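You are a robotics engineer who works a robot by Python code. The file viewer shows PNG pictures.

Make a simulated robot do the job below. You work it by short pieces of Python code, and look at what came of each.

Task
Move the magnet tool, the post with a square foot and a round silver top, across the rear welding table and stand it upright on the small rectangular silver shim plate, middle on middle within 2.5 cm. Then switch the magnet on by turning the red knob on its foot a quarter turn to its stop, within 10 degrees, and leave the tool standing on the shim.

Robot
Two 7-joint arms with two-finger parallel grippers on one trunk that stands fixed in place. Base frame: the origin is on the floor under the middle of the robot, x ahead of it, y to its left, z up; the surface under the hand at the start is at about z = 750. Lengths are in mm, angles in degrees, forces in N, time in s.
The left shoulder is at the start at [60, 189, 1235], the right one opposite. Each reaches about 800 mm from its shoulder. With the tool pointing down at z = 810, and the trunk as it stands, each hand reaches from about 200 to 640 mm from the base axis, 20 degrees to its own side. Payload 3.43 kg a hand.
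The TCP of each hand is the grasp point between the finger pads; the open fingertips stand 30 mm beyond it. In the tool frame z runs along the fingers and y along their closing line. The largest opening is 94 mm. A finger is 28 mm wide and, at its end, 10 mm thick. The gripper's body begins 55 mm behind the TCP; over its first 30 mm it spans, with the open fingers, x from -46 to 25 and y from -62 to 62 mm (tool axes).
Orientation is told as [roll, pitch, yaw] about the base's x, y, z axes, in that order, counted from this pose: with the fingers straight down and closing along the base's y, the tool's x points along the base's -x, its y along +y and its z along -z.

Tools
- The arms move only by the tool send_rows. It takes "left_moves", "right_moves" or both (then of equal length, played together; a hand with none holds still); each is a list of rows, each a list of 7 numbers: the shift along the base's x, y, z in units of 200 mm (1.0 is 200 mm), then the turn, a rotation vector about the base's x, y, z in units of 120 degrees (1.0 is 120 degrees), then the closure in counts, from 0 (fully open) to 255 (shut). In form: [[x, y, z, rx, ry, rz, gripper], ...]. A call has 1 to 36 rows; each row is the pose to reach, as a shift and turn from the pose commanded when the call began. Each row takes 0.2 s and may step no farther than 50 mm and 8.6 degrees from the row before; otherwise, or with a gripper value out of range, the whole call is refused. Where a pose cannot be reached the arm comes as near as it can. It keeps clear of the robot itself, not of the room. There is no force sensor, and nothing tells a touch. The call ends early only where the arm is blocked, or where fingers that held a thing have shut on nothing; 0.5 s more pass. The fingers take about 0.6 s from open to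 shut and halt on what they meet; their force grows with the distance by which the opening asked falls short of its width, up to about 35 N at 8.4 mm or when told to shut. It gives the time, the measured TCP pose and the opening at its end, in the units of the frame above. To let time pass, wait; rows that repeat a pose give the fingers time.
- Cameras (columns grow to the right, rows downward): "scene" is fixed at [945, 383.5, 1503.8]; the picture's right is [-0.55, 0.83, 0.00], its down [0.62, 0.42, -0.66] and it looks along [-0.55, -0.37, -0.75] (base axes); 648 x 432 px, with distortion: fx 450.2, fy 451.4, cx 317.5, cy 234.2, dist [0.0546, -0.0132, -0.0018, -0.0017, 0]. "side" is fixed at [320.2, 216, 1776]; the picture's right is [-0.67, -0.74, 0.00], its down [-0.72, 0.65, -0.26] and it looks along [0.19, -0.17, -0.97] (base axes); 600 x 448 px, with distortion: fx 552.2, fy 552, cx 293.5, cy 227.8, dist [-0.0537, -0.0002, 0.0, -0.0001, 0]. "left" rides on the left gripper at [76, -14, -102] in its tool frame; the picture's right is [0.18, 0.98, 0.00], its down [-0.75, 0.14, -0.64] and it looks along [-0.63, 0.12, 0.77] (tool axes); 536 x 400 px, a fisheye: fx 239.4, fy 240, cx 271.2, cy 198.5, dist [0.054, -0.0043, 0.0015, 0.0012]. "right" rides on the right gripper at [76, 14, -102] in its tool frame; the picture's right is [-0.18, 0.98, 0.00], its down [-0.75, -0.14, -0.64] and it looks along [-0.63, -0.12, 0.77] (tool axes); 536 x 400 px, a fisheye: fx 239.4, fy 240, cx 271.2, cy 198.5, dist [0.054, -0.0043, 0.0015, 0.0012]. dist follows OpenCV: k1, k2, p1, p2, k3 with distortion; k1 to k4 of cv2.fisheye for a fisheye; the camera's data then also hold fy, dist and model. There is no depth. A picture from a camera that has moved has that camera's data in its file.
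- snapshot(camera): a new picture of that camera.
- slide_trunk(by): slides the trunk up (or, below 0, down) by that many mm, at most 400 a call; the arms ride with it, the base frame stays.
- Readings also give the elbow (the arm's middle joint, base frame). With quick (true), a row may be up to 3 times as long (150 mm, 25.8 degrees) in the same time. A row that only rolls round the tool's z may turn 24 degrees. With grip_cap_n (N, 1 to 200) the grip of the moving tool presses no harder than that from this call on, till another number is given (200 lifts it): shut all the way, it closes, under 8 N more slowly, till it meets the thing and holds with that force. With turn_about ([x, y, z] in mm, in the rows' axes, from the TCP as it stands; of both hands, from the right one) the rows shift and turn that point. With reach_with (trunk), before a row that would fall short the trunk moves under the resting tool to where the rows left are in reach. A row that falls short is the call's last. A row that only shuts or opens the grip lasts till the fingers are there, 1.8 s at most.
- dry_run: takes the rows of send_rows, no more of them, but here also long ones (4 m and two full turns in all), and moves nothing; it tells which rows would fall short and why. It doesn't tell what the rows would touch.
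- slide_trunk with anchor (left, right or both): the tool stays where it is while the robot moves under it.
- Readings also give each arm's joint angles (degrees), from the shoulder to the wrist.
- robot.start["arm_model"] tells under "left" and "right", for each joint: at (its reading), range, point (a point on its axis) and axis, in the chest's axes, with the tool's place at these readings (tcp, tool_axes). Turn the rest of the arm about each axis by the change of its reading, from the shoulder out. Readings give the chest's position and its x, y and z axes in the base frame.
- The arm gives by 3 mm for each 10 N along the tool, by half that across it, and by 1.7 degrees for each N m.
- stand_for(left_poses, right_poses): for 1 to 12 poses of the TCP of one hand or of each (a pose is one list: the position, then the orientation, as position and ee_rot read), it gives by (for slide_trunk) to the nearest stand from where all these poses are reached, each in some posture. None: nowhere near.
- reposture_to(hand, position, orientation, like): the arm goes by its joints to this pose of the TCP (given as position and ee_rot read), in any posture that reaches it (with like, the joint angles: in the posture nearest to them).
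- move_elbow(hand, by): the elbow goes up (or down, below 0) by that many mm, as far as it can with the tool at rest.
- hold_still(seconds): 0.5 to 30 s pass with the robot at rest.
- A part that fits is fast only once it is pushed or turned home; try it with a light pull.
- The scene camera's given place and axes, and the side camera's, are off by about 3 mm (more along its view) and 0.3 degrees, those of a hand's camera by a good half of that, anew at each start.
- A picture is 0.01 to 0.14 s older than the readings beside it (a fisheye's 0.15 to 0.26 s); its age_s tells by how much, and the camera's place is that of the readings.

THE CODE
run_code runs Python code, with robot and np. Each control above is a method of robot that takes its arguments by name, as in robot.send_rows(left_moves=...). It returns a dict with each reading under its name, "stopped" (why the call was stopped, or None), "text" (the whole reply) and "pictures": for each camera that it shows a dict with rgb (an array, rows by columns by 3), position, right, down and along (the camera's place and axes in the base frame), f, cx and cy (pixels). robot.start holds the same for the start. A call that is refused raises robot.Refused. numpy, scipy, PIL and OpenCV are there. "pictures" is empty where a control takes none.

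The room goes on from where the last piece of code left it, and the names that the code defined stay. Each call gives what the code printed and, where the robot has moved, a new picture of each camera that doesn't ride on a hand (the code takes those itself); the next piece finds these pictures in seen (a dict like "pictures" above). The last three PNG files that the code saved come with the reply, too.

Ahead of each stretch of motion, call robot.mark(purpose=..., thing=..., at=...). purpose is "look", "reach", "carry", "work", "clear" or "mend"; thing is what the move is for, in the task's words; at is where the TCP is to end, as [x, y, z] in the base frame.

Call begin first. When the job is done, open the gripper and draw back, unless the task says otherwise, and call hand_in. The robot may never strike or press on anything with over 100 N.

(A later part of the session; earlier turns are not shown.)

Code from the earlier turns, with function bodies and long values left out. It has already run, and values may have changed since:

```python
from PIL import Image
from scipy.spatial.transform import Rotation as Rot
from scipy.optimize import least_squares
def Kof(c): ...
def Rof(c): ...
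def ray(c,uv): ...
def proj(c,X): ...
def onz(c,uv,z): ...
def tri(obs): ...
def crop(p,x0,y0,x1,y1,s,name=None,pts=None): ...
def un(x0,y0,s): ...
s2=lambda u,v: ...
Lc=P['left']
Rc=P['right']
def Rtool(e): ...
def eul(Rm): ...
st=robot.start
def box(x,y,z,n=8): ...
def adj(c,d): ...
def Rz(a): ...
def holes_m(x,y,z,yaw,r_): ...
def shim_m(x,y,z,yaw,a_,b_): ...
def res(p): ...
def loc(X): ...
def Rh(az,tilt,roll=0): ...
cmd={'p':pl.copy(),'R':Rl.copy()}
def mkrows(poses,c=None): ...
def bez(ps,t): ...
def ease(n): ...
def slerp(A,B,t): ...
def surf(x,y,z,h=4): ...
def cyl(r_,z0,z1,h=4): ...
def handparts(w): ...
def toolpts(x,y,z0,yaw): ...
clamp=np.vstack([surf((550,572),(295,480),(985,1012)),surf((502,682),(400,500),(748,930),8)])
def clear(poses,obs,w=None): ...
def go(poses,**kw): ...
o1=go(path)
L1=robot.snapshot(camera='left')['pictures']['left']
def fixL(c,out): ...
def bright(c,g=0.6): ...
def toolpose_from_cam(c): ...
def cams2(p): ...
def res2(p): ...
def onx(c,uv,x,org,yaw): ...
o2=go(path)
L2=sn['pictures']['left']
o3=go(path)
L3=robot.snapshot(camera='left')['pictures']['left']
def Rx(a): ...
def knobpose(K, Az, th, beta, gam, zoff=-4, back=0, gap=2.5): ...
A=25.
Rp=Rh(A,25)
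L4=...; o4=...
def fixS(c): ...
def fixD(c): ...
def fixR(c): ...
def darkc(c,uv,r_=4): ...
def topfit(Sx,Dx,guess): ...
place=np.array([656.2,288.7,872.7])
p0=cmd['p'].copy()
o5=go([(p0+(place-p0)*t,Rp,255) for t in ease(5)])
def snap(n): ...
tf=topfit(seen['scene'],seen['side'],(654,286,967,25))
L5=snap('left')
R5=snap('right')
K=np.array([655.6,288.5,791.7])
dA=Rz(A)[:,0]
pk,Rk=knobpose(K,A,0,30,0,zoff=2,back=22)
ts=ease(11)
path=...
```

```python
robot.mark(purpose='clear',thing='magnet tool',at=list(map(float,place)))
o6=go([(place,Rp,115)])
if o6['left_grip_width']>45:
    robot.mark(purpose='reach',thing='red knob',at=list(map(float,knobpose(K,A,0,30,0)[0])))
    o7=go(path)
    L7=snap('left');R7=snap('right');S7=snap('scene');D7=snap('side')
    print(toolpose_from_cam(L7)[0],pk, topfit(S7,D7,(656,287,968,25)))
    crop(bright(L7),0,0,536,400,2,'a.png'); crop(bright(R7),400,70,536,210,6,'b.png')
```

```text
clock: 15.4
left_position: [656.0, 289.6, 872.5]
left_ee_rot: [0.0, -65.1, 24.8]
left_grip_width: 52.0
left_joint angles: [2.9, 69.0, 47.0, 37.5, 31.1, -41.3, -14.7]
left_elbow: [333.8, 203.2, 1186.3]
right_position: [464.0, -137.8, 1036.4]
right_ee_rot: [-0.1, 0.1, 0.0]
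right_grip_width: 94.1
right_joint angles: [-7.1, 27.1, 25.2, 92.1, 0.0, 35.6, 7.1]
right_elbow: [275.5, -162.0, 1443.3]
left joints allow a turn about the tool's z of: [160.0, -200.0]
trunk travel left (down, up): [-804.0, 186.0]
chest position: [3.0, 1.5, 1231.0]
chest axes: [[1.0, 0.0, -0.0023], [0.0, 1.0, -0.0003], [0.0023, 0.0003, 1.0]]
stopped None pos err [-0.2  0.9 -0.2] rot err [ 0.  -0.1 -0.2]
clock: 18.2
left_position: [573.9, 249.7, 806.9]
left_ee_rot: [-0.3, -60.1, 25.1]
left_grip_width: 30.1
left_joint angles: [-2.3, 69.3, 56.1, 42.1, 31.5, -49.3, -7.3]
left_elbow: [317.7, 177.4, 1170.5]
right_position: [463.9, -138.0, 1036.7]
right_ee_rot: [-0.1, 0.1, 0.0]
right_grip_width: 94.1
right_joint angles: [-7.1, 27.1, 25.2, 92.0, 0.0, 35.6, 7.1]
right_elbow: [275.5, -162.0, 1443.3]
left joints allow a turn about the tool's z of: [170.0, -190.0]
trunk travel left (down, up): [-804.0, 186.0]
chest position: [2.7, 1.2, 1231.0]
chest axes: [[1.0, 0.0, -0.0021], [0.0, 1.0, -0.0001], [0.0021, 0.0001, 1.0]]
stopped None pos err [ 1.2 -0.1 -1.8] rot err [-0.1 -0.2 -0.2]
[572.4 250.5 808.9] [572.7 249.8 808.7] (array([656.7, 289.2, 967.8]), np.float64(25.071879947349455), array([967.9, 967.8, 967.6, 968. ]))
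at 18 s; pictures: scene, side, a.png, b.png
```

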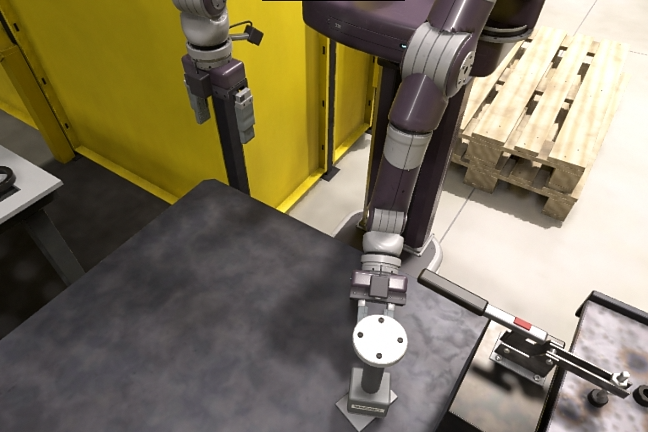

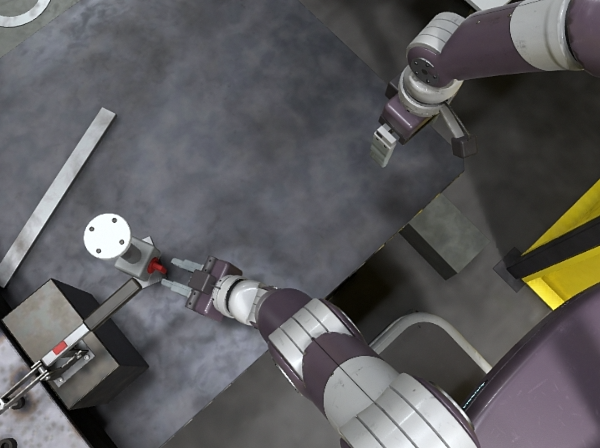

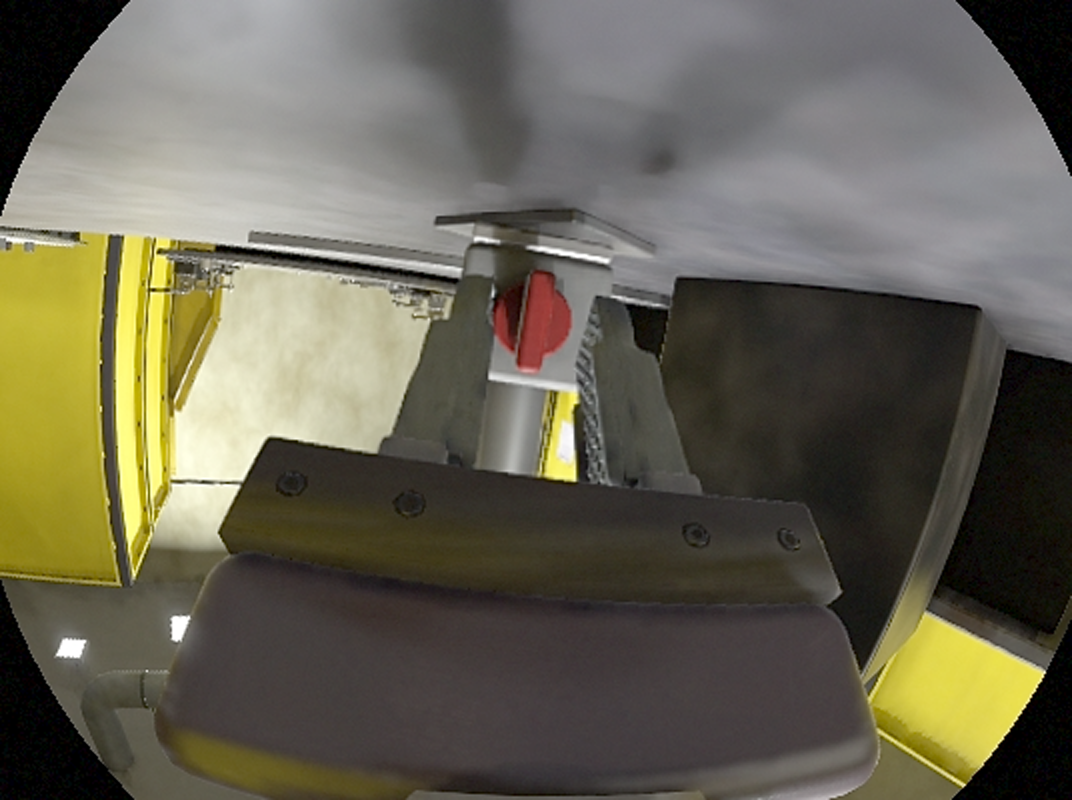

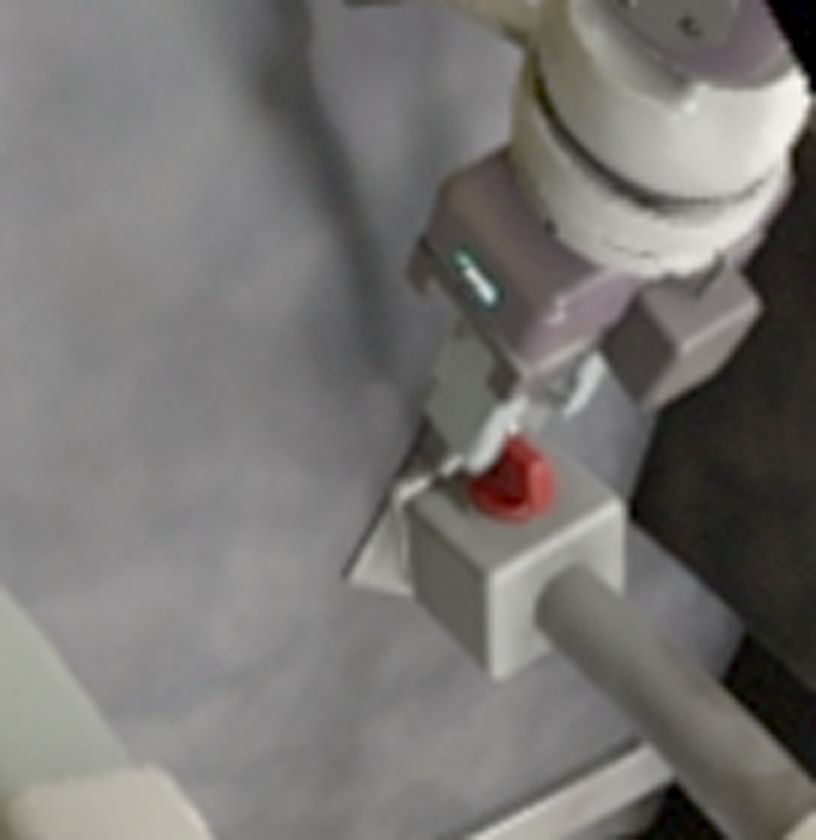

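```python
# hand camera in the tool frame, from the fingertips and the symmetric screws
Rs=[Rof(c)@Rtool(o_['left_ee_rot']) for c,o_ in [(Lc,st),(L1,o1),(L2,o2),(L3,o3),(L4,o4),(L5,o5),(L7,o7)]]
ps=[(c['position']-np.array(o_['left_position']))@Rtool(o_['left_ee_rot']) for c,o_ in [(Lc,st),(L1,o1),(L2,o2),(L3,o3),(L4,o4),(L5,o5),(L7,o7)]]
Rm_=Rot.from_matrix(Rs).mean().as_matrix(); pm=np.mean(ps,0); print(pm,np.std(ps,0)); print(np.round(Rm_*1000))
ct={k_:v for k_,v in Lc.items()}; ct['position']=pm; ct['right'],ct['down'],ct['along']=Rm_
f1=un(110,120,7); f2=un(320,145,7); f3=un(0,0,2)
def res3(p):
    c=adj(ct,p[:6]); hw=p[6]
    X=[[hw,-47,30],[-hw,-47,30],[hw,47,30],[-hw,47,30],[p[7],-p[9],p[8]],[p[7],-p[10],p[8]],[p[7],p[10],p[8]],[p[7],p[9],p[8]]]
    U=[f1(607,80),f1(603,340),f2(168,83),f2(79,305),f3(291,483),f3(409,503),f3(696,535),f3(789,539)]
    return np.r_[((proj(c,X)-U)/.6).ravel(),p[:3]/1.7,p[3:6]/.2,(hw-14)/.5,(p[7]-24)/2,(p[8]+65)/10]
o=least_squares(res3,np.r_[np.zeros(6),14,24,-65,36,18]); print(np.round(o.x,2).tolist(),o.cost); ctf=adj(ct,o.x[:6]); print(ctf['position'])
def camat(c,p,Rm):
    c=dict(c); c['position']=p+Rm@ctf['position']; c['right'],c['down'],c['along']=Rof(ctf)@Rm.T; return c
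def bestpose(c,o_):
    Rm=Rot.from_matrix([Rtool(o_['left_ee_rot']),Rof(c).T@Rm_]).mean().as_matrix()
    return (np.array(o_['left_position'])+c['position']-Rm@pm)/2,Rm
p7,R7m=bestpose(L7,o7); print(p7,cmd['p'])
L7a=camat(L7,(p7*2+cmd['p'])/3,R7m)
def model(K,Az,th=0):
    t=np.linspace(0,2*np.pi,36)
    return np.vstack([box((-25,-25),(-30,30),(-35.5,26.5)),box((-54,-54),(-5.7,5.7),(-18.5,18.5))@Rx(th).T,np.c_[-33+0*t,16.3*np.cos(t),16.3*np.sin(t)]])@Rz(Az).T+K
K=np.array([656.7,289.2,791.3])
Image.fromarray(np.hstack([crop(bright(L7a),220,95,320,205,8),crop(bright(L7a),220,95,320,205,8,None,model(K,25.07))])).save('a.png')
Fp=np.vstack([box((-14,14),(15,25),(30,30),2),box((-14,14),(-15,-25),(30,30),2)])@R7m.T+p7
Image.fromarray(np.hstack([crop(bright(fixD(D7)),125,235,195,305,11),crop(bright(fixD(D7)),125,235,195,305,11,None,np.vstack([model(K,25.07),Fp]))])).save('b.png')
crop(bright(Rc),322,22,362,58,22,'c.png')
```

```text
[  76.3  -14.2 -103.4] [0.9 0.9 0.9]
[[ 183.  983.   -2.]
 [-754.  140. -642.]
 [-631.  119.  767.]]
[1.84, 1.48, 1.18, 0.16, 0.07, -0.1, 13.48, 23.21, -62.34, 38.91, 21.35] 3.7072740370608375
[  78.1  -12.7 -102.2]
[573.8 250.4 807.6] [572.7 249.8 808.7]
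at 18 s; pictures: a.png, b.png, c.png
```

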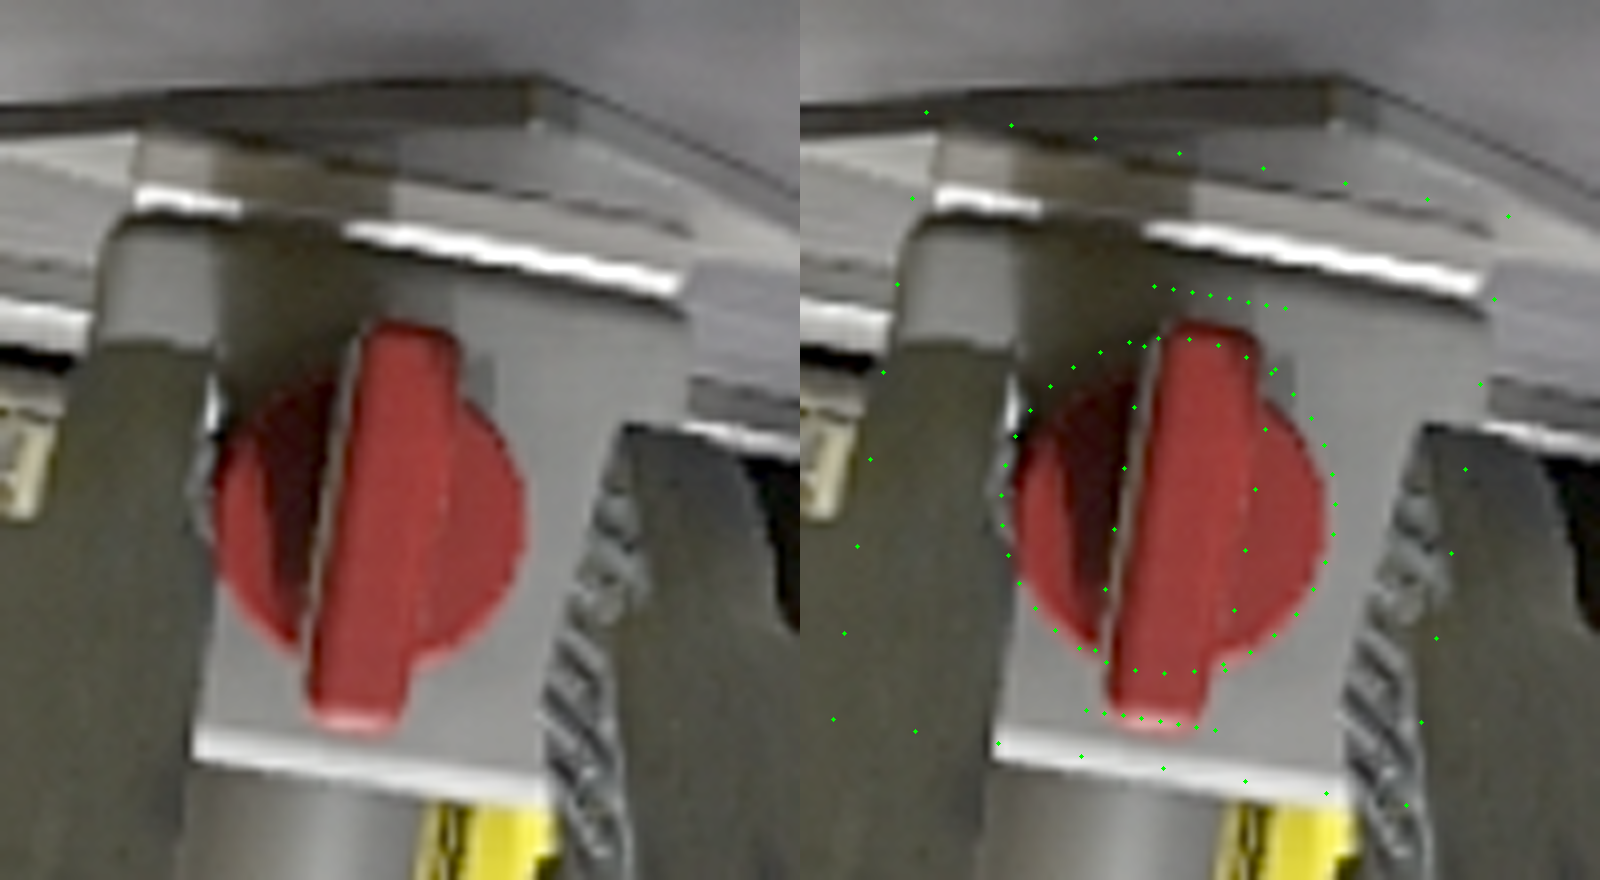

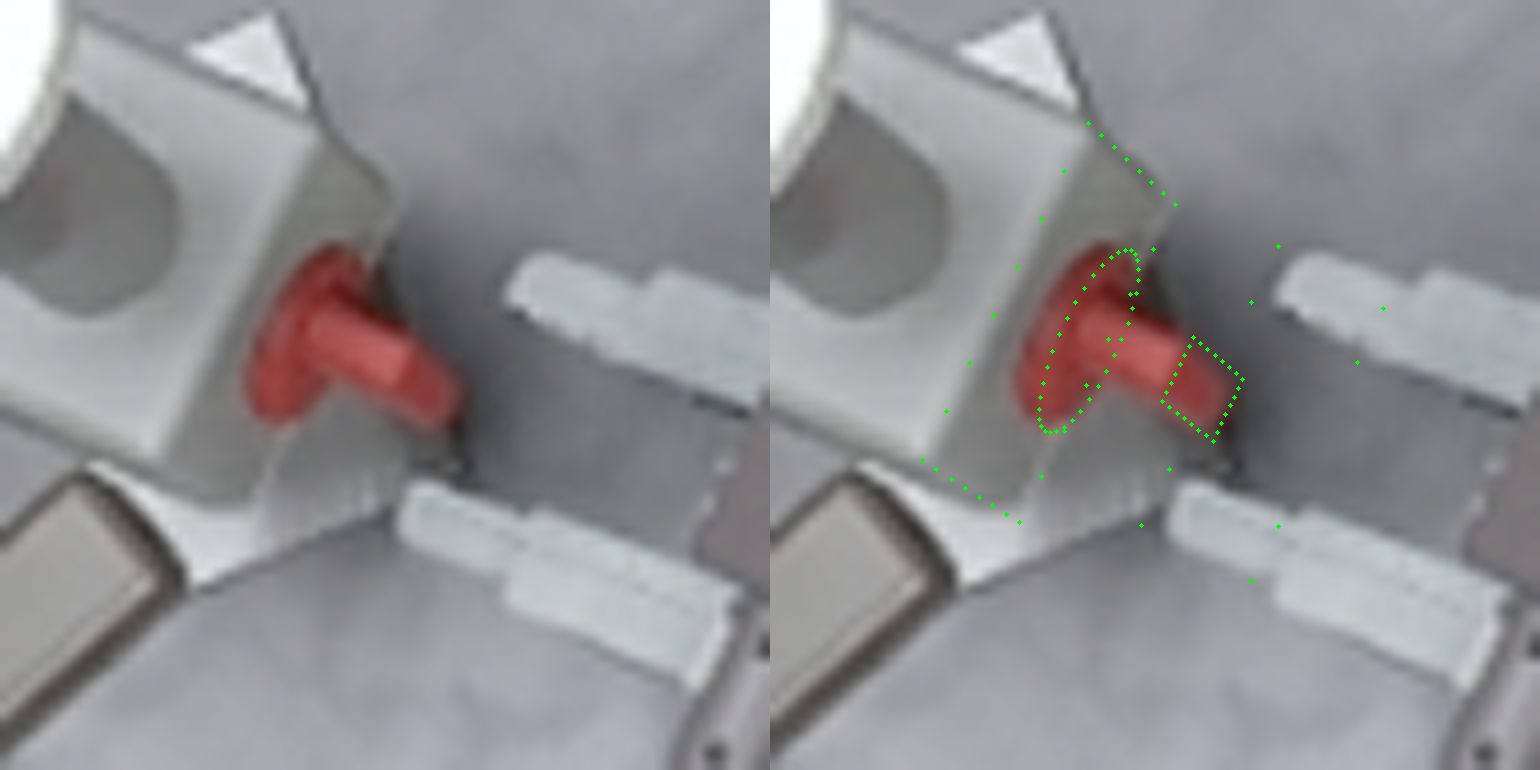

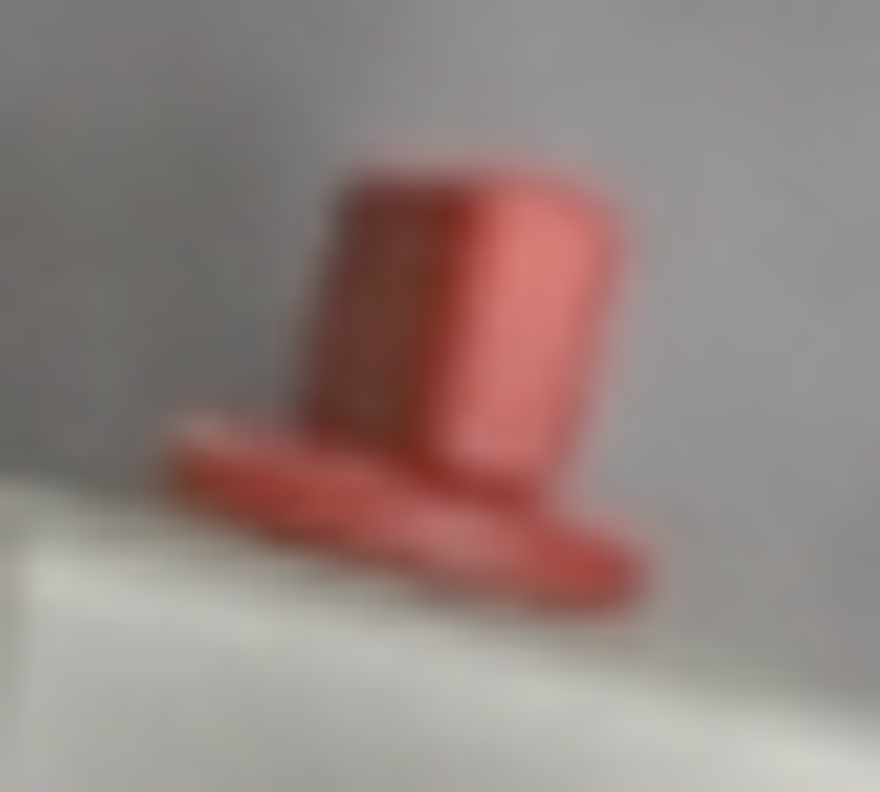

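```python
K=np.array([656.0,288.8,793.0])+1.5*dA
def kp_(t,sg=1):
    f=min(t/90,1)
    return knobpose(K,A,sg*t,30-15*f**2,sg*13*np.sin(np.radians(min(t,90))),zoff=-3+3*f,gap=3*f)
fin=surf((-54.5,-31),(-5,5),(-18,18),1)
def free_range(t,w,sg=1):
    p,Rm=kp_(t,sg); ok=[]
    for ph in np.arange(t-25,t+25,.5):
        q=((fin@Rx(sg*ph).T)@Rz(A).T+K-p)@Rm
        m=(abs(q[:,0])<13.5)&(q[:,2]<30); lim=np.where((q[:,2]<7)&(abs(q[:,0])>9),w/2-3.5,w/2)
        if ((q[m,1]-lim[m]).max()+(-q[m,1]-lim[m]).max())<0: ok.append(ph)
    return (ok[0],ok[-1]) if ok else None
print([(t,free_range(t,14.8)) for t in (0,15,30,45,60,75,90,95,100)])
p0=cmd['p'].copy(); pk0,Rk0=kp_(0)
o8=go([(p0+(pk0-p0)*t,Rk0,170 if i<3 else 215) for i,t in enumerate(ease(5))])
L8=snap('left');R8=snap('right');S8=snap('scene');D8=snap('side')
print(bestpose(L8,o8)[0]-cmd['p'], topfit(S8,D8,(656,289,968,25)))
crop(bright(L8),200,80,340,240,6,'a.png'); crop(bright(D8),115,225,205,315,10,'b.png')
```

```text
[(0, (np.float64(-8.5), np.float64(8.5))), (15, (np.float64(6.5), np.float64(23.0))), (30, (np.float64(23.0), np.float64(37.0))), (45, (np.float64(40.5), np.float64(51.5))), (60, (np.float64(56.5), np.float64(66.0))), (75, (np.float64(72.5), np.float64(80.0))), (90, (np.float64(88.0), np.float64(94.5))), (95, (np.float64(93.0), np.float64(99.5))), (100, (np.float64(98.0), np.float64(104.5)))]
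clock: 19.5
left_position: [598.8, 260.5, 804.0]
left_ee_rot: [0.0, -60.0, 25.1]
left_grip_width: 14.1
left_joint angles: [-0.6, 73.8, 50.8, 38.5, 31.7, -45.3, -10.0]
left_elbow: [323.5, 188.4, 1159.2]
right_position: [463.9, -137.9, 1036.7]
right_ee_rot: [-0.1, 0.1, 0.0]
right_grip_width: 94.1
right_joint angles: [-7.1, 27.1, 25.2, 92.1, 0.0, 35.6, 7.1]
right_elbow: [275.5, -162.0, 1443.3]
left joints allow a turn about the tool's z of: [160.0, -190.0]
trunk travel left (down, up): [-804.0, 186.0]
chest position: [2.8, 1.3, 1231.0]
chest axes: [[1.0, 0.0, -0.0022], [0.0, 1.0, -0.0002], [0.0022, 0.0002, 1.0]]
stopped None pos err [ 2.1 -0.6 -1. ] rot err [-0.   0.   0.1]
[ 1.7 -0.2  0.4] (array([656.7, 289.2, 967.8]), np.float64(25.0981175658128), array([967.9, 967.8, 967.7, 968. ]))
at 20 s; pictures: scene, side, a.png, b.png
```

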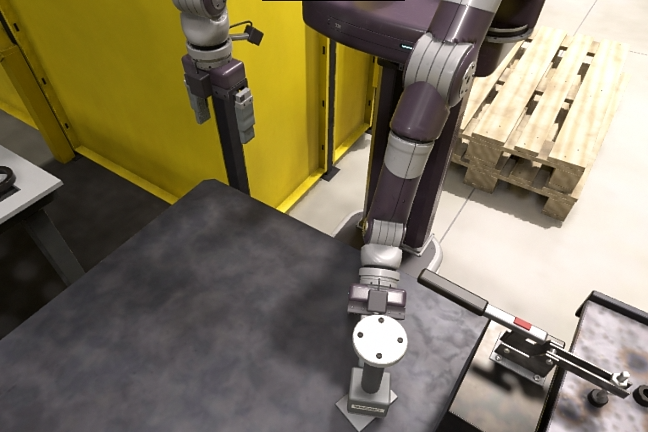

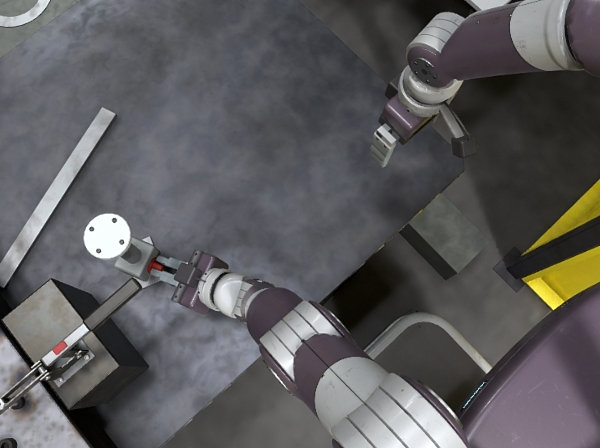

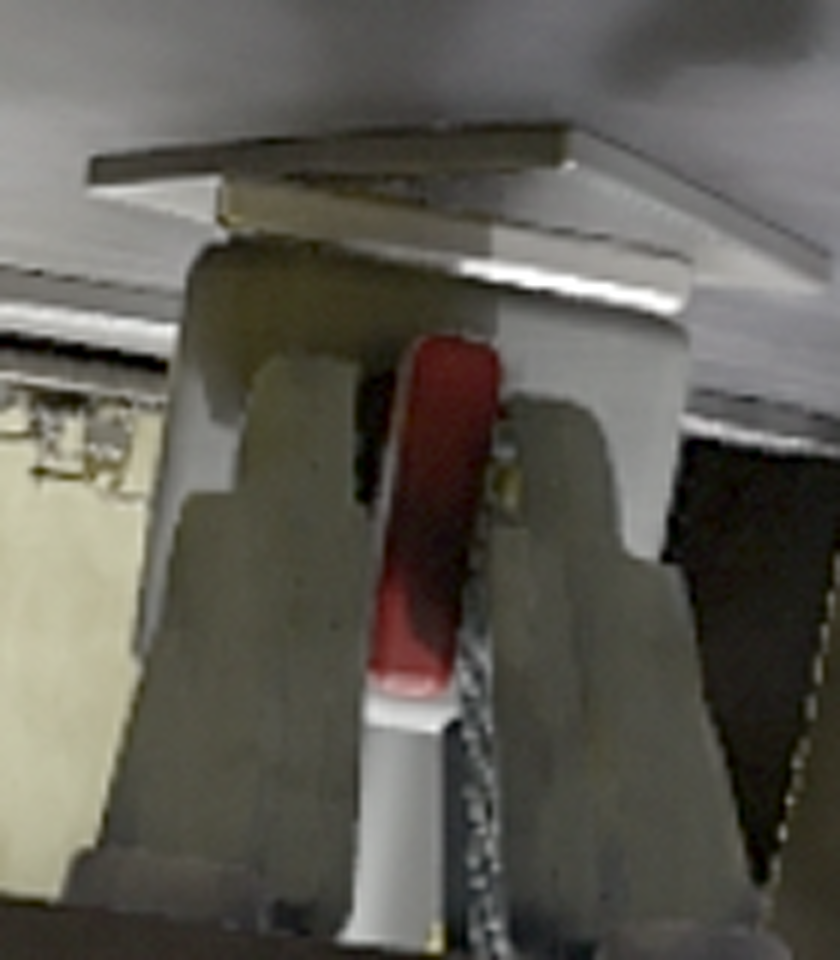

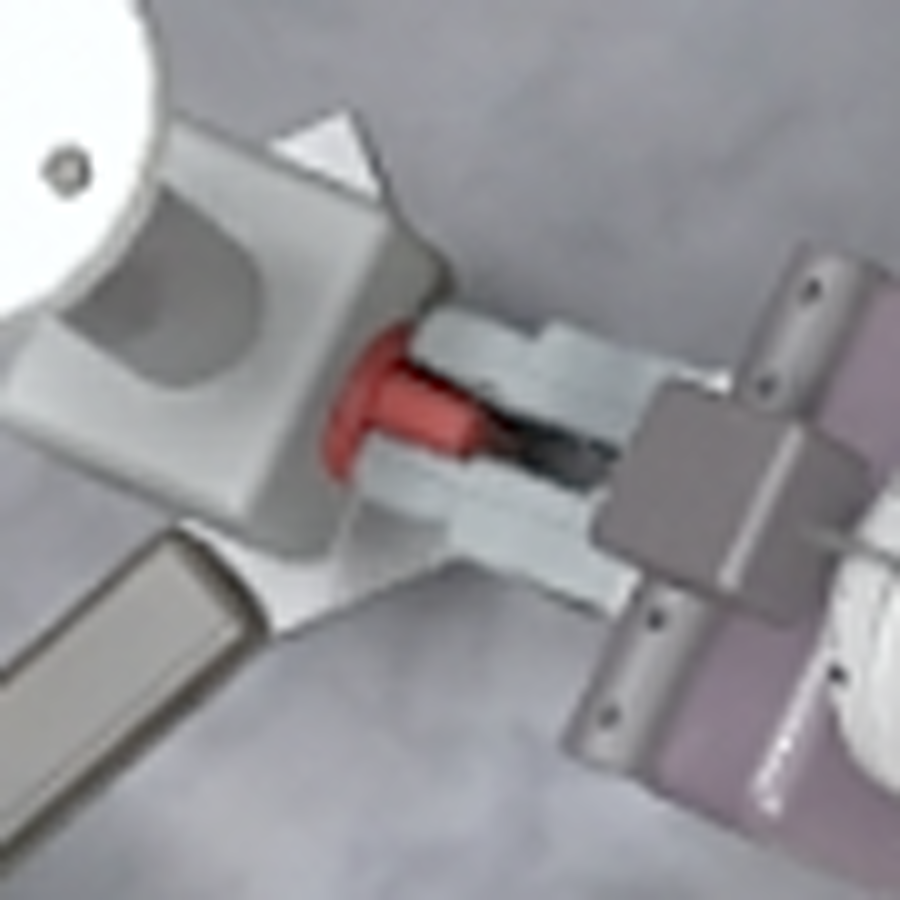

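```python
robot.mark(purpose='work',thing='red knob',at=list(map(float,kp_(90)[0])))
o9=go([kp_(t)+(215,) for t in (4,8,12,15)])
L9=snap('left');R9=snap('right');S9=snap('scene');D9=snap('side')
print(bestpose(L9,o9)[0]-cmd['p'])
crop(bright(L9),200,80,340,240,6,'a.png'); crop(bright(D9),75,200,205,315,8,'b.png')
try: print(topfit(S9,D9,(656,289,968,25)))
except Exception as e: print(e)
```

```text
clock: 20.7
left_position: [597.2, 260.7, 804.1]
left_ee_rot: [27.9, -56.4, -2.1]
left_grip_width: 14.9
left_joint angles: [-3.0, 76.1, 46.0, 41.0, 40.9, -47.2, -29.9]
left_elbow: [328.2, 173.7, 1154.0]
right_position: [464.3, -137.8, 1036.6]
right_ee_rot: [-0.1, 0.1, 0.0]
right_grip_width: 94.1
right_joint angles: [-7.1, 27.1, 25.2, 92.1, 0.0, 35.6, 7.1]
right_elbow: [275.5, -162.0, 1443.3]
left joints allow a turn about the tool's z of: [140.0, -210.0]
trunk travel left (down, up): [-804.0, 186.0]
chest position: [3.3, 1.6, 1230.9]
chest axes: [[1.0, 0.0, -0.0026], [0.0, 1.0, -0.0004], [0.0026, 0.0004, 1.0]]
stopped None pos err [ 0.2  1.6 -1.1] rot err [ 0.1 -0.   0.2]
[ 0.4  0.8 -0.1]
(array([656.8, 289.1, 967.9]), np.float64(25.17396960962624), array([967.9, 967.9, 967.7, 968. ]))
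at 21 s; pictures: scene, side, a.png, b.png
```

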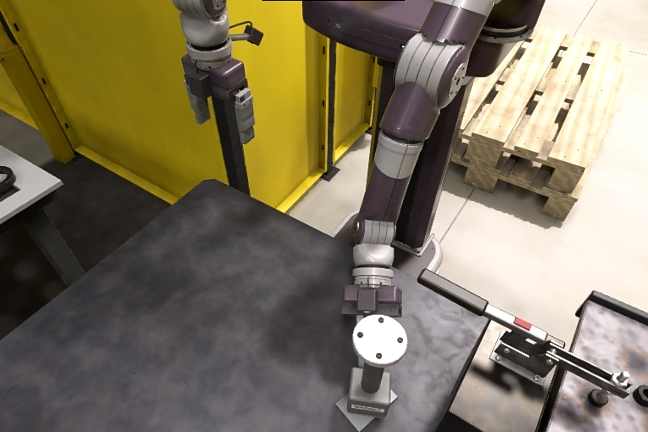

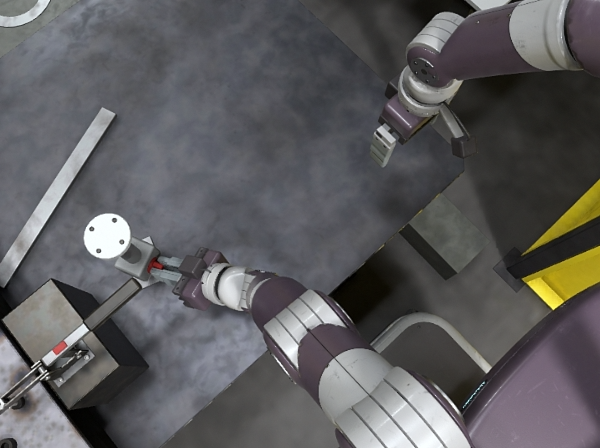

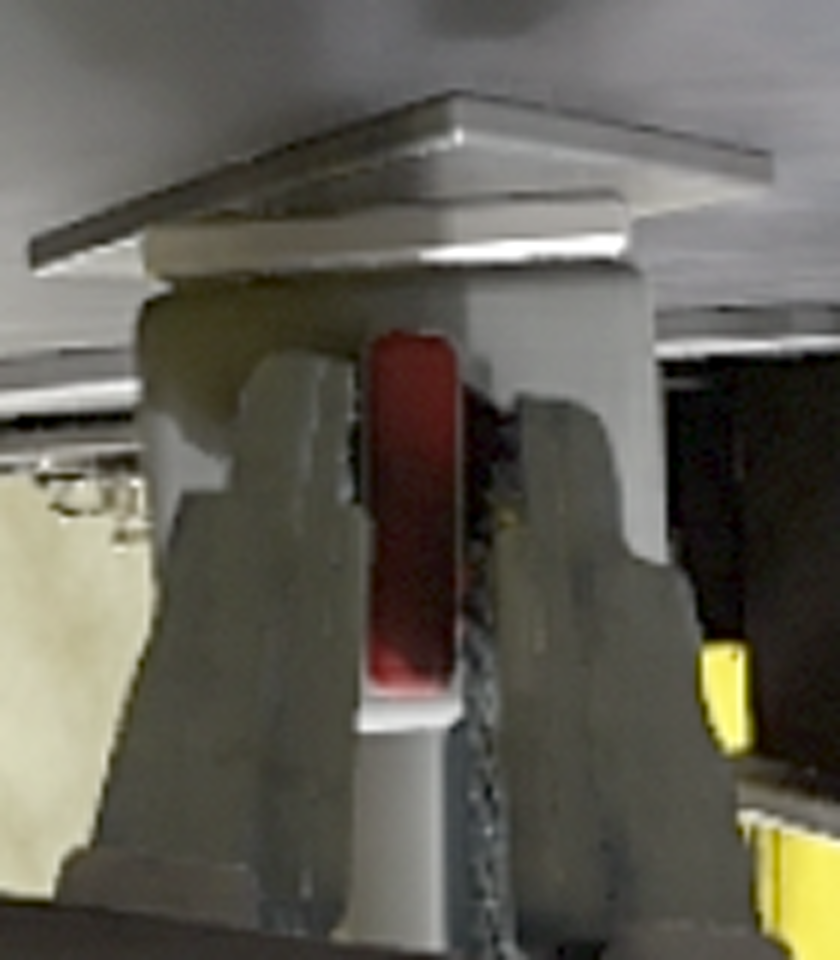

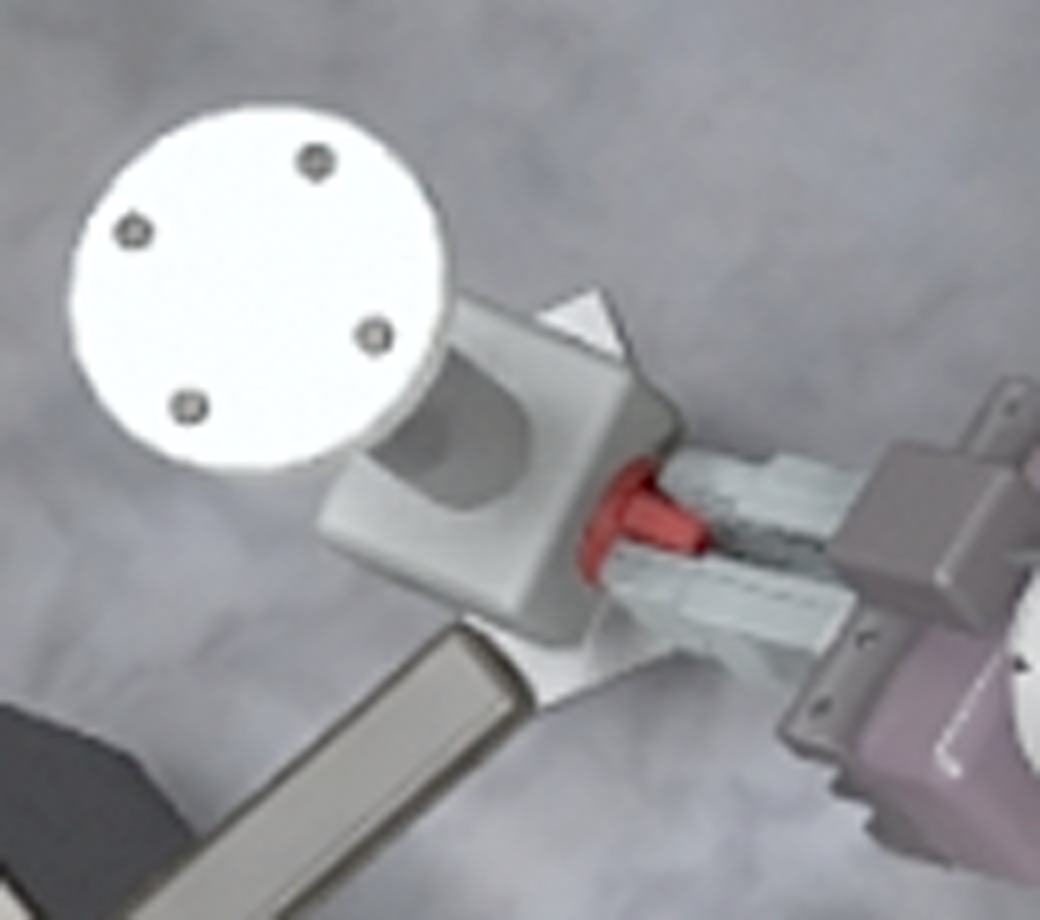

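```python
def finangle(c,o_,uv1,uv2):
    p_,R_=bestpose(c,o_); ca=camat(c,p_,R_)
    q1,q2=[onx(ca,uv,-54,K,A) for uv in (uv1,uv2)]; d=q2-q1
    return np.degrees(np.arctan2(-d[1],d[2])),(q1+q2)/2
u6=un(200,80,6)
print(finangle(L8,o8,u6(453,360),u6(412,665)),finangle(L9,o9,u6(413,355),u6(412,665)))
o10=go([kp_(t)+(215,) for t in (19,24,29,33)])
L10=snap('left');S10=snap('scene');D10=snap('side')
print(bestpose(L10,o10)[0]-cmd['p'])
crop(bright(L10),200,80,340,240,6,'a.png'); crop(bright(D10),75,200,205,315,8,'b.png')
try: print(topfit(S10,D10,(656,289,968,25)))
except Exception as e: print(e)
```

```text
(np.float64(-1.6823123547577075), array([-54. ,   0.1,  -0.7])) (np.float64(5.997929354210773), array([-54. ,   0.6,  -0.7]))
clock: 21.9
left_position: [598.4, 256.6, 805.2]
left_ee_rot: [50.1, -45.1, -23.5]
left_grip_width: 14.9
left_joint angles: [-5.7, 80.9, 39.6, 42.1, 49.7, -51.0, -52.1]
left_elbow: [335.0, 162.5, 1146.8]
right_position: [463.7, -137.8, 1036.8]
right_ee_rot: [-0.1, 0.1, 0.0]
right_grip_width: 94.1
right_joint angles: [-7.1, 27.1, 25.2, 92.0, 0.0, 35.6, 7.1]
right_elbow: [275.5, -162.0, 1443.3]
left joints allow a turn about the tool's z of: [120.0, -240.0]
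trunk travel left (down, up): [-804.0, 186.0]
chest position: [2.5, 1.5, 1231.0]
chest axes: [[1.0, 0.0, -0.002], [0.0, 1.0, -0.0003], [0.002, 0.0003, 1.0]]
stopped None pos err [ 0.8 -0.2  0.5] rot err [0.1 0.  0.2]
[0.5 0.1 0.6]
(array([656.7, 288.9, 967.9]), np.float64(25.453824422153247), array([967.9, 968. , 967.5, 968.1]))
at 22 s; pictures: scene, side, a.png, b.png
```

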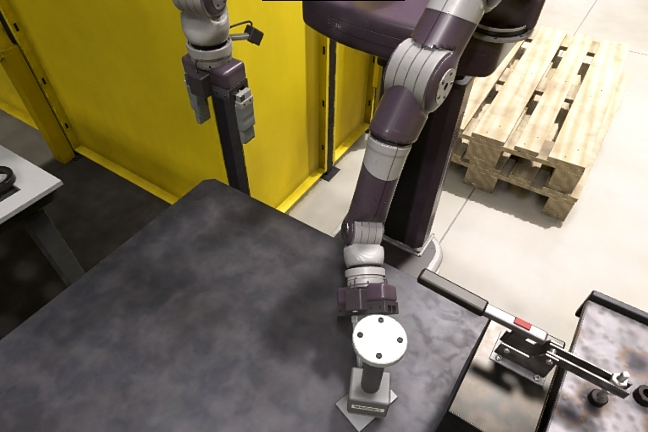

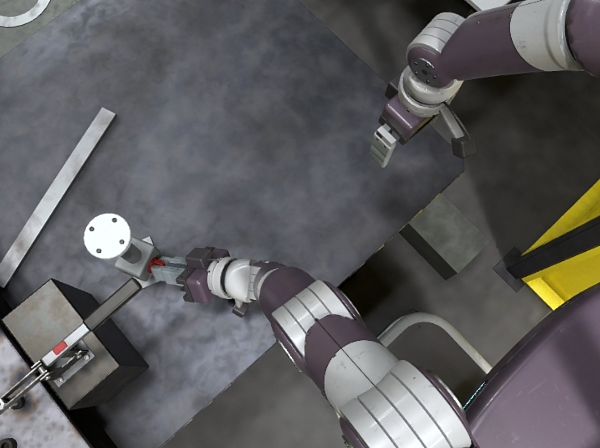

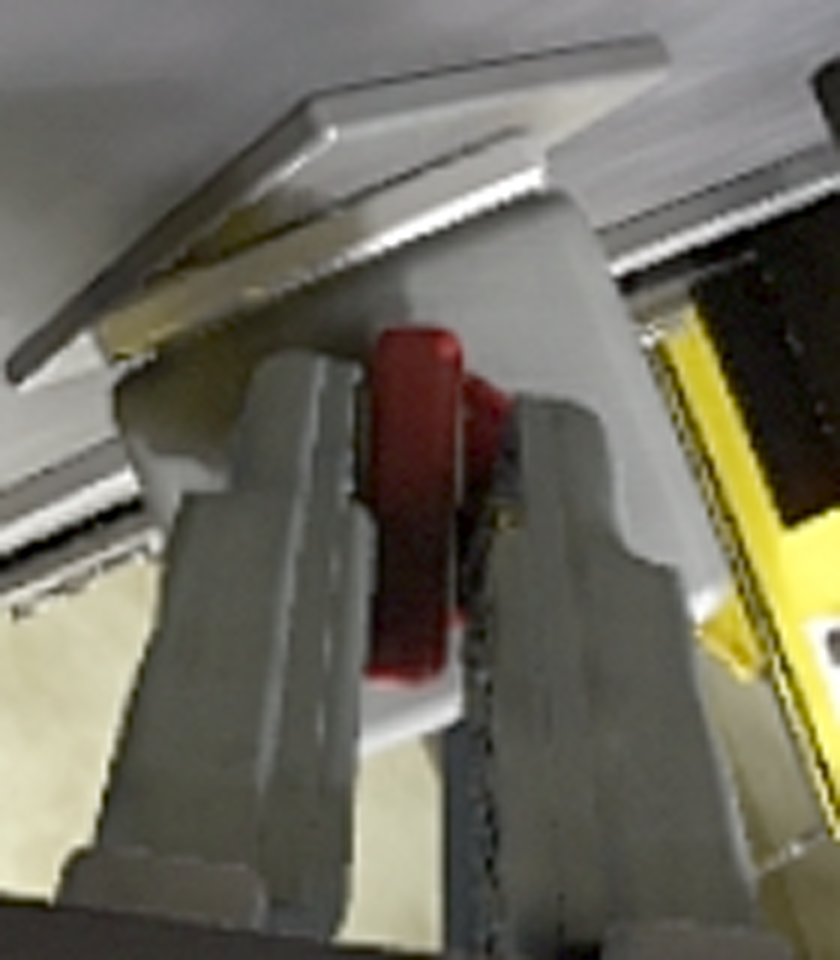

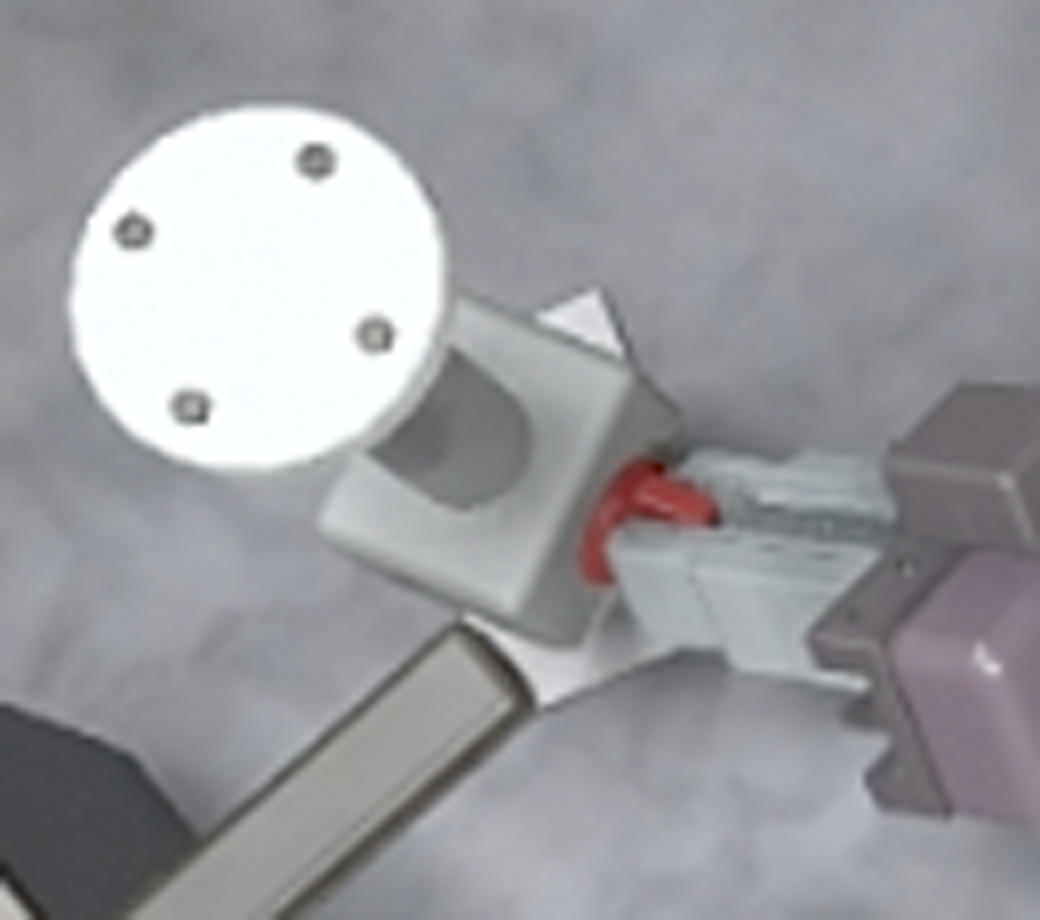

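```python
print(finangle(L10,o10,u6(417,350),u6(404,660)))
turn=[kp_(t)+(215,) for t in (37,43,49,55,61,67,73,79,84,88,91)]
dr=robot.dry_run(left_moves=mkrows(turn))['text']; print(dr)
if 'every row' in dr:
    o11=go(turn)
    L11=snap('left');S11=snap('scene');D11=snap('side')
    print(bestpose(L11,o11)[0]-cmd['p'])
    crop(bright(L11),200,80,340,240,6,'a.png'); crop(bright(D11),75,200,205,315,8,'b.png'); crop(bright(L11),0,0,536,400,2,'c.png')
    try: print(topfit(S11,D11,(656,289,968,25)))
    except Exception as e: print(e)
```

```text
(np.float64(26.08783693791727), array([-54. ,   0.4,  -0. ]))
every row is in reach
clock: 24.4
left_position: [599.6, 252.3, 798.0]
left_ee_rot: [77.5, 4.3, -50.5]
left_grip_width: 14.8
left_joint angles: [-9.8, 100.0, 22.9, 38.1, 55.3, -66.0, -110.2]
left_elbow: [325.9, 142.5, 1090.7]
right_position: [464.0, -138.1, 1036.7]
right_ee_rot: [-0.1, 0.1, 0.0]
right_grip_width: 94.1
right_joint angles: [-7.1, 27.1, 25.2, 92.0, 0.0, 35.6, 7.1]
right_elbow: [275.5, -162.0, 1443.3]
left joints allow a turn about the tool's z of: [60.0, -290.0]
trunk travel left (down, up): [-804.0, 186.0]
chest position: [2.9, 1.0, 1231.0]
chest axes: [[1.0, -0.0001, -0.0023], [0.0001, 1.0, 0.0], [0.0023, 0.0, 1.0]]
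stopped in row 11 (left hand): the held thing left the tool; the commanded pose is now the measured one
stopped stopped in row 11 (left hand): the held thing left the tool; the commanded pose is now the measured one pos err [ 1.5 -0.9 -0.2] rot err [-0.1  0.1 -0.1]
[ 1.4 -0.6  0.2]
(array([657.2, 288.8, 967.7]), np.float64(25.457135411021703), array([967.7, 968. , 967.3, 967.9]))
at 24 s; pictures: scene, side, a.png, b.png, c.png
```

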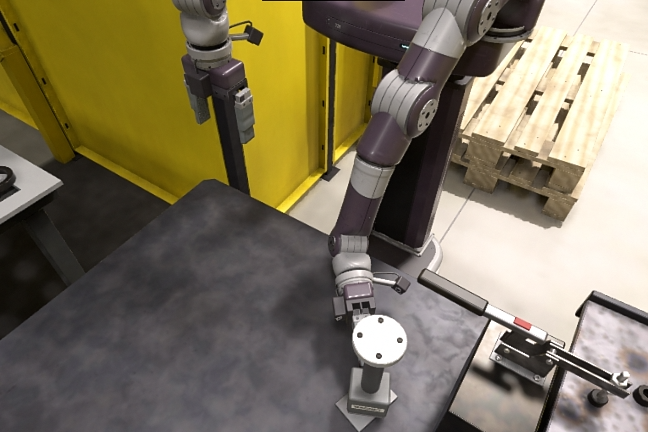

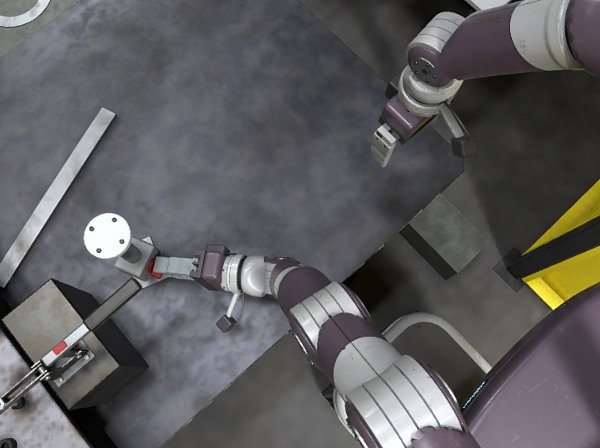

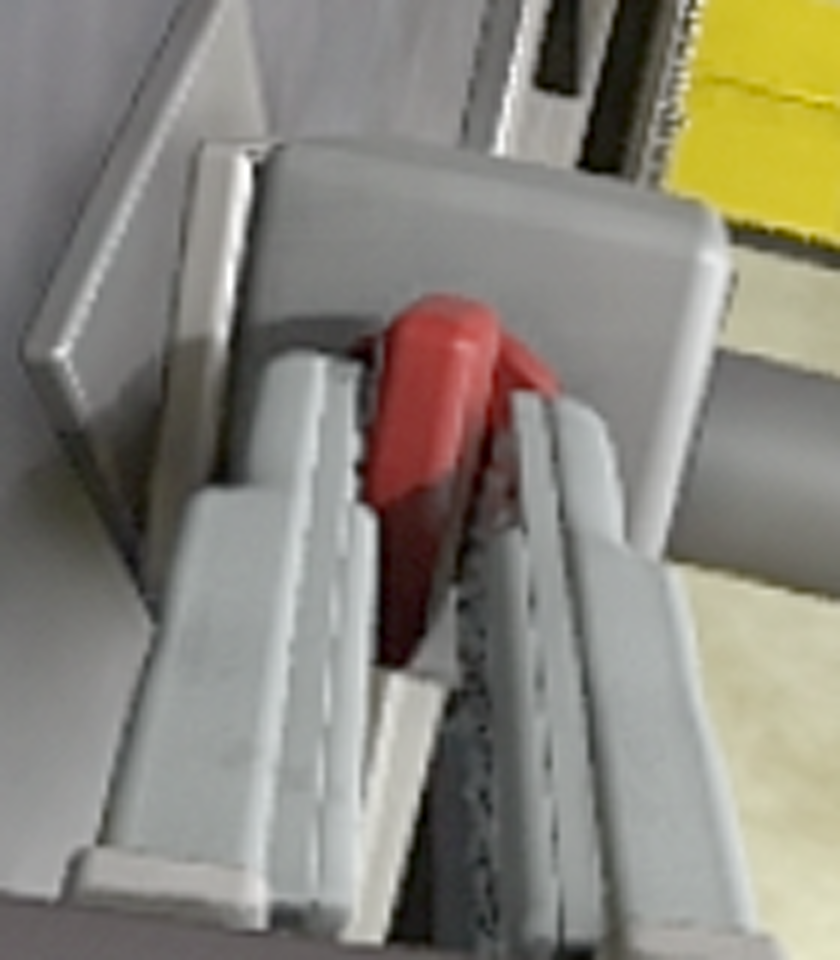

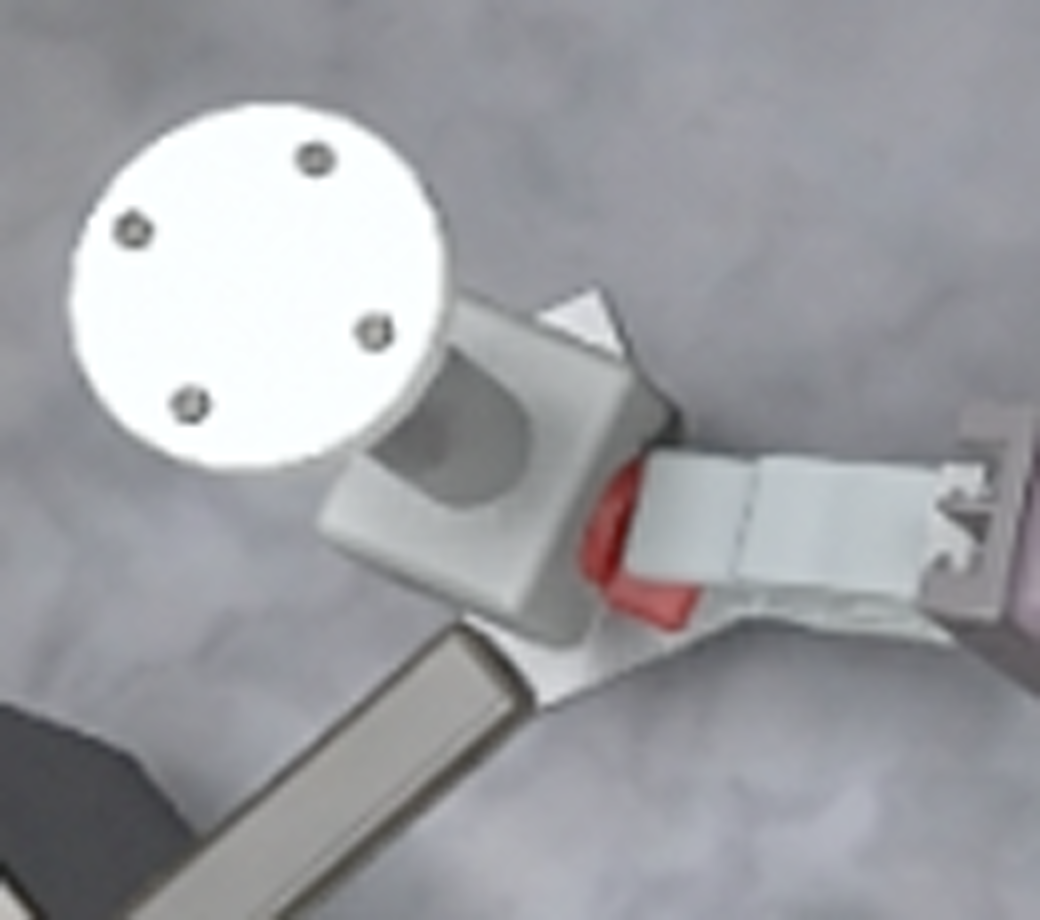

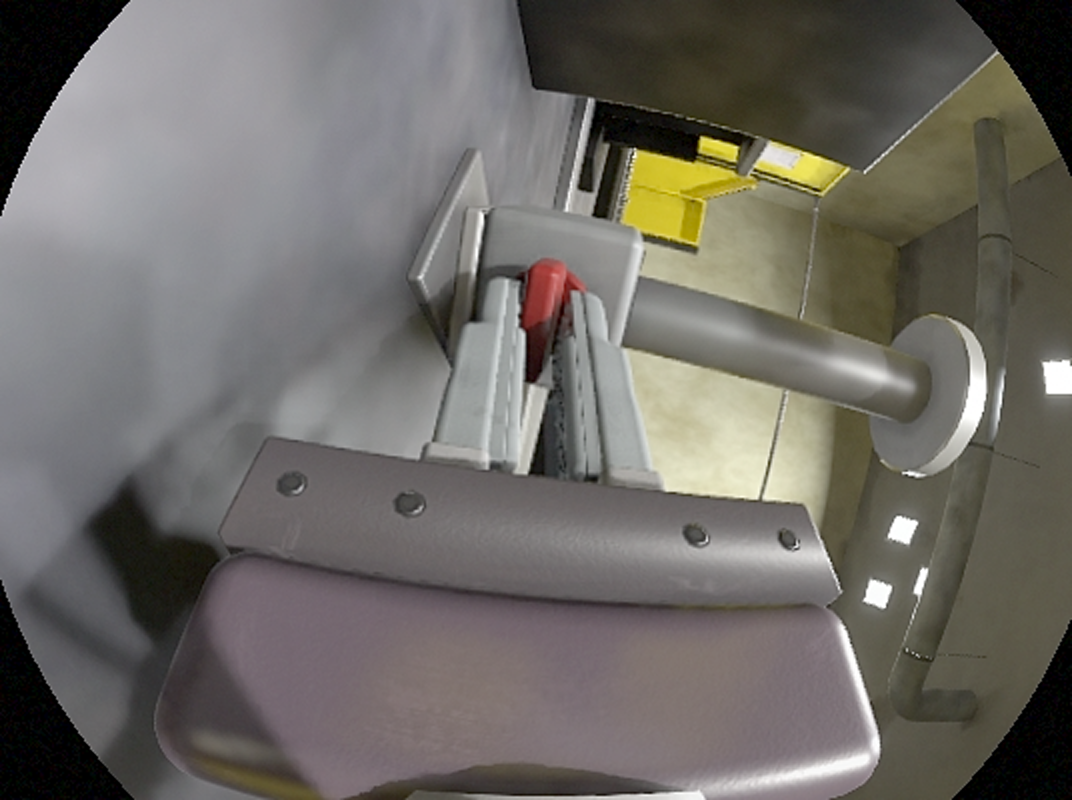

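```python
p11,R11=bestpose(L11,o11); ca=camat(L11,p11,R11)
cmd['p']=(p11+cmd['p'])/2
ims=[]
for th_ in (80,90,100):
    ims.append(crop(bright(ca),235,110,315,205,7,None,np.vstack([box((-54,-54),(-5,5),(-18,18),10)@Rx(th_).T,box((-25,-25),(-30,30),(-36,26),12)])@Rz(25.45).T+K))
Image.fromarray(np.hstack(ims)).save('a.png')
crop(bright(ca,.5),245,120,305,200,13,'b.png')
print(finangle(L11,o11,u6(462,350),u6(402,660)), finangle(L11,o11,u6(735,255),u6(668,555)), finangle(L11,o11,u6(198,150),u6(150,520)))
```

```text
(np.float64(91.1144943146572), array([-54. ,   1. ,   3.1])) (np.float64(89.88963928007965), array([-54. ,  16.2,  26.2])) (np.float64(90.85860913913442), array([-54. ,  12.7, -24.8]))
at 24 s; pictures: a.png, b.png
```

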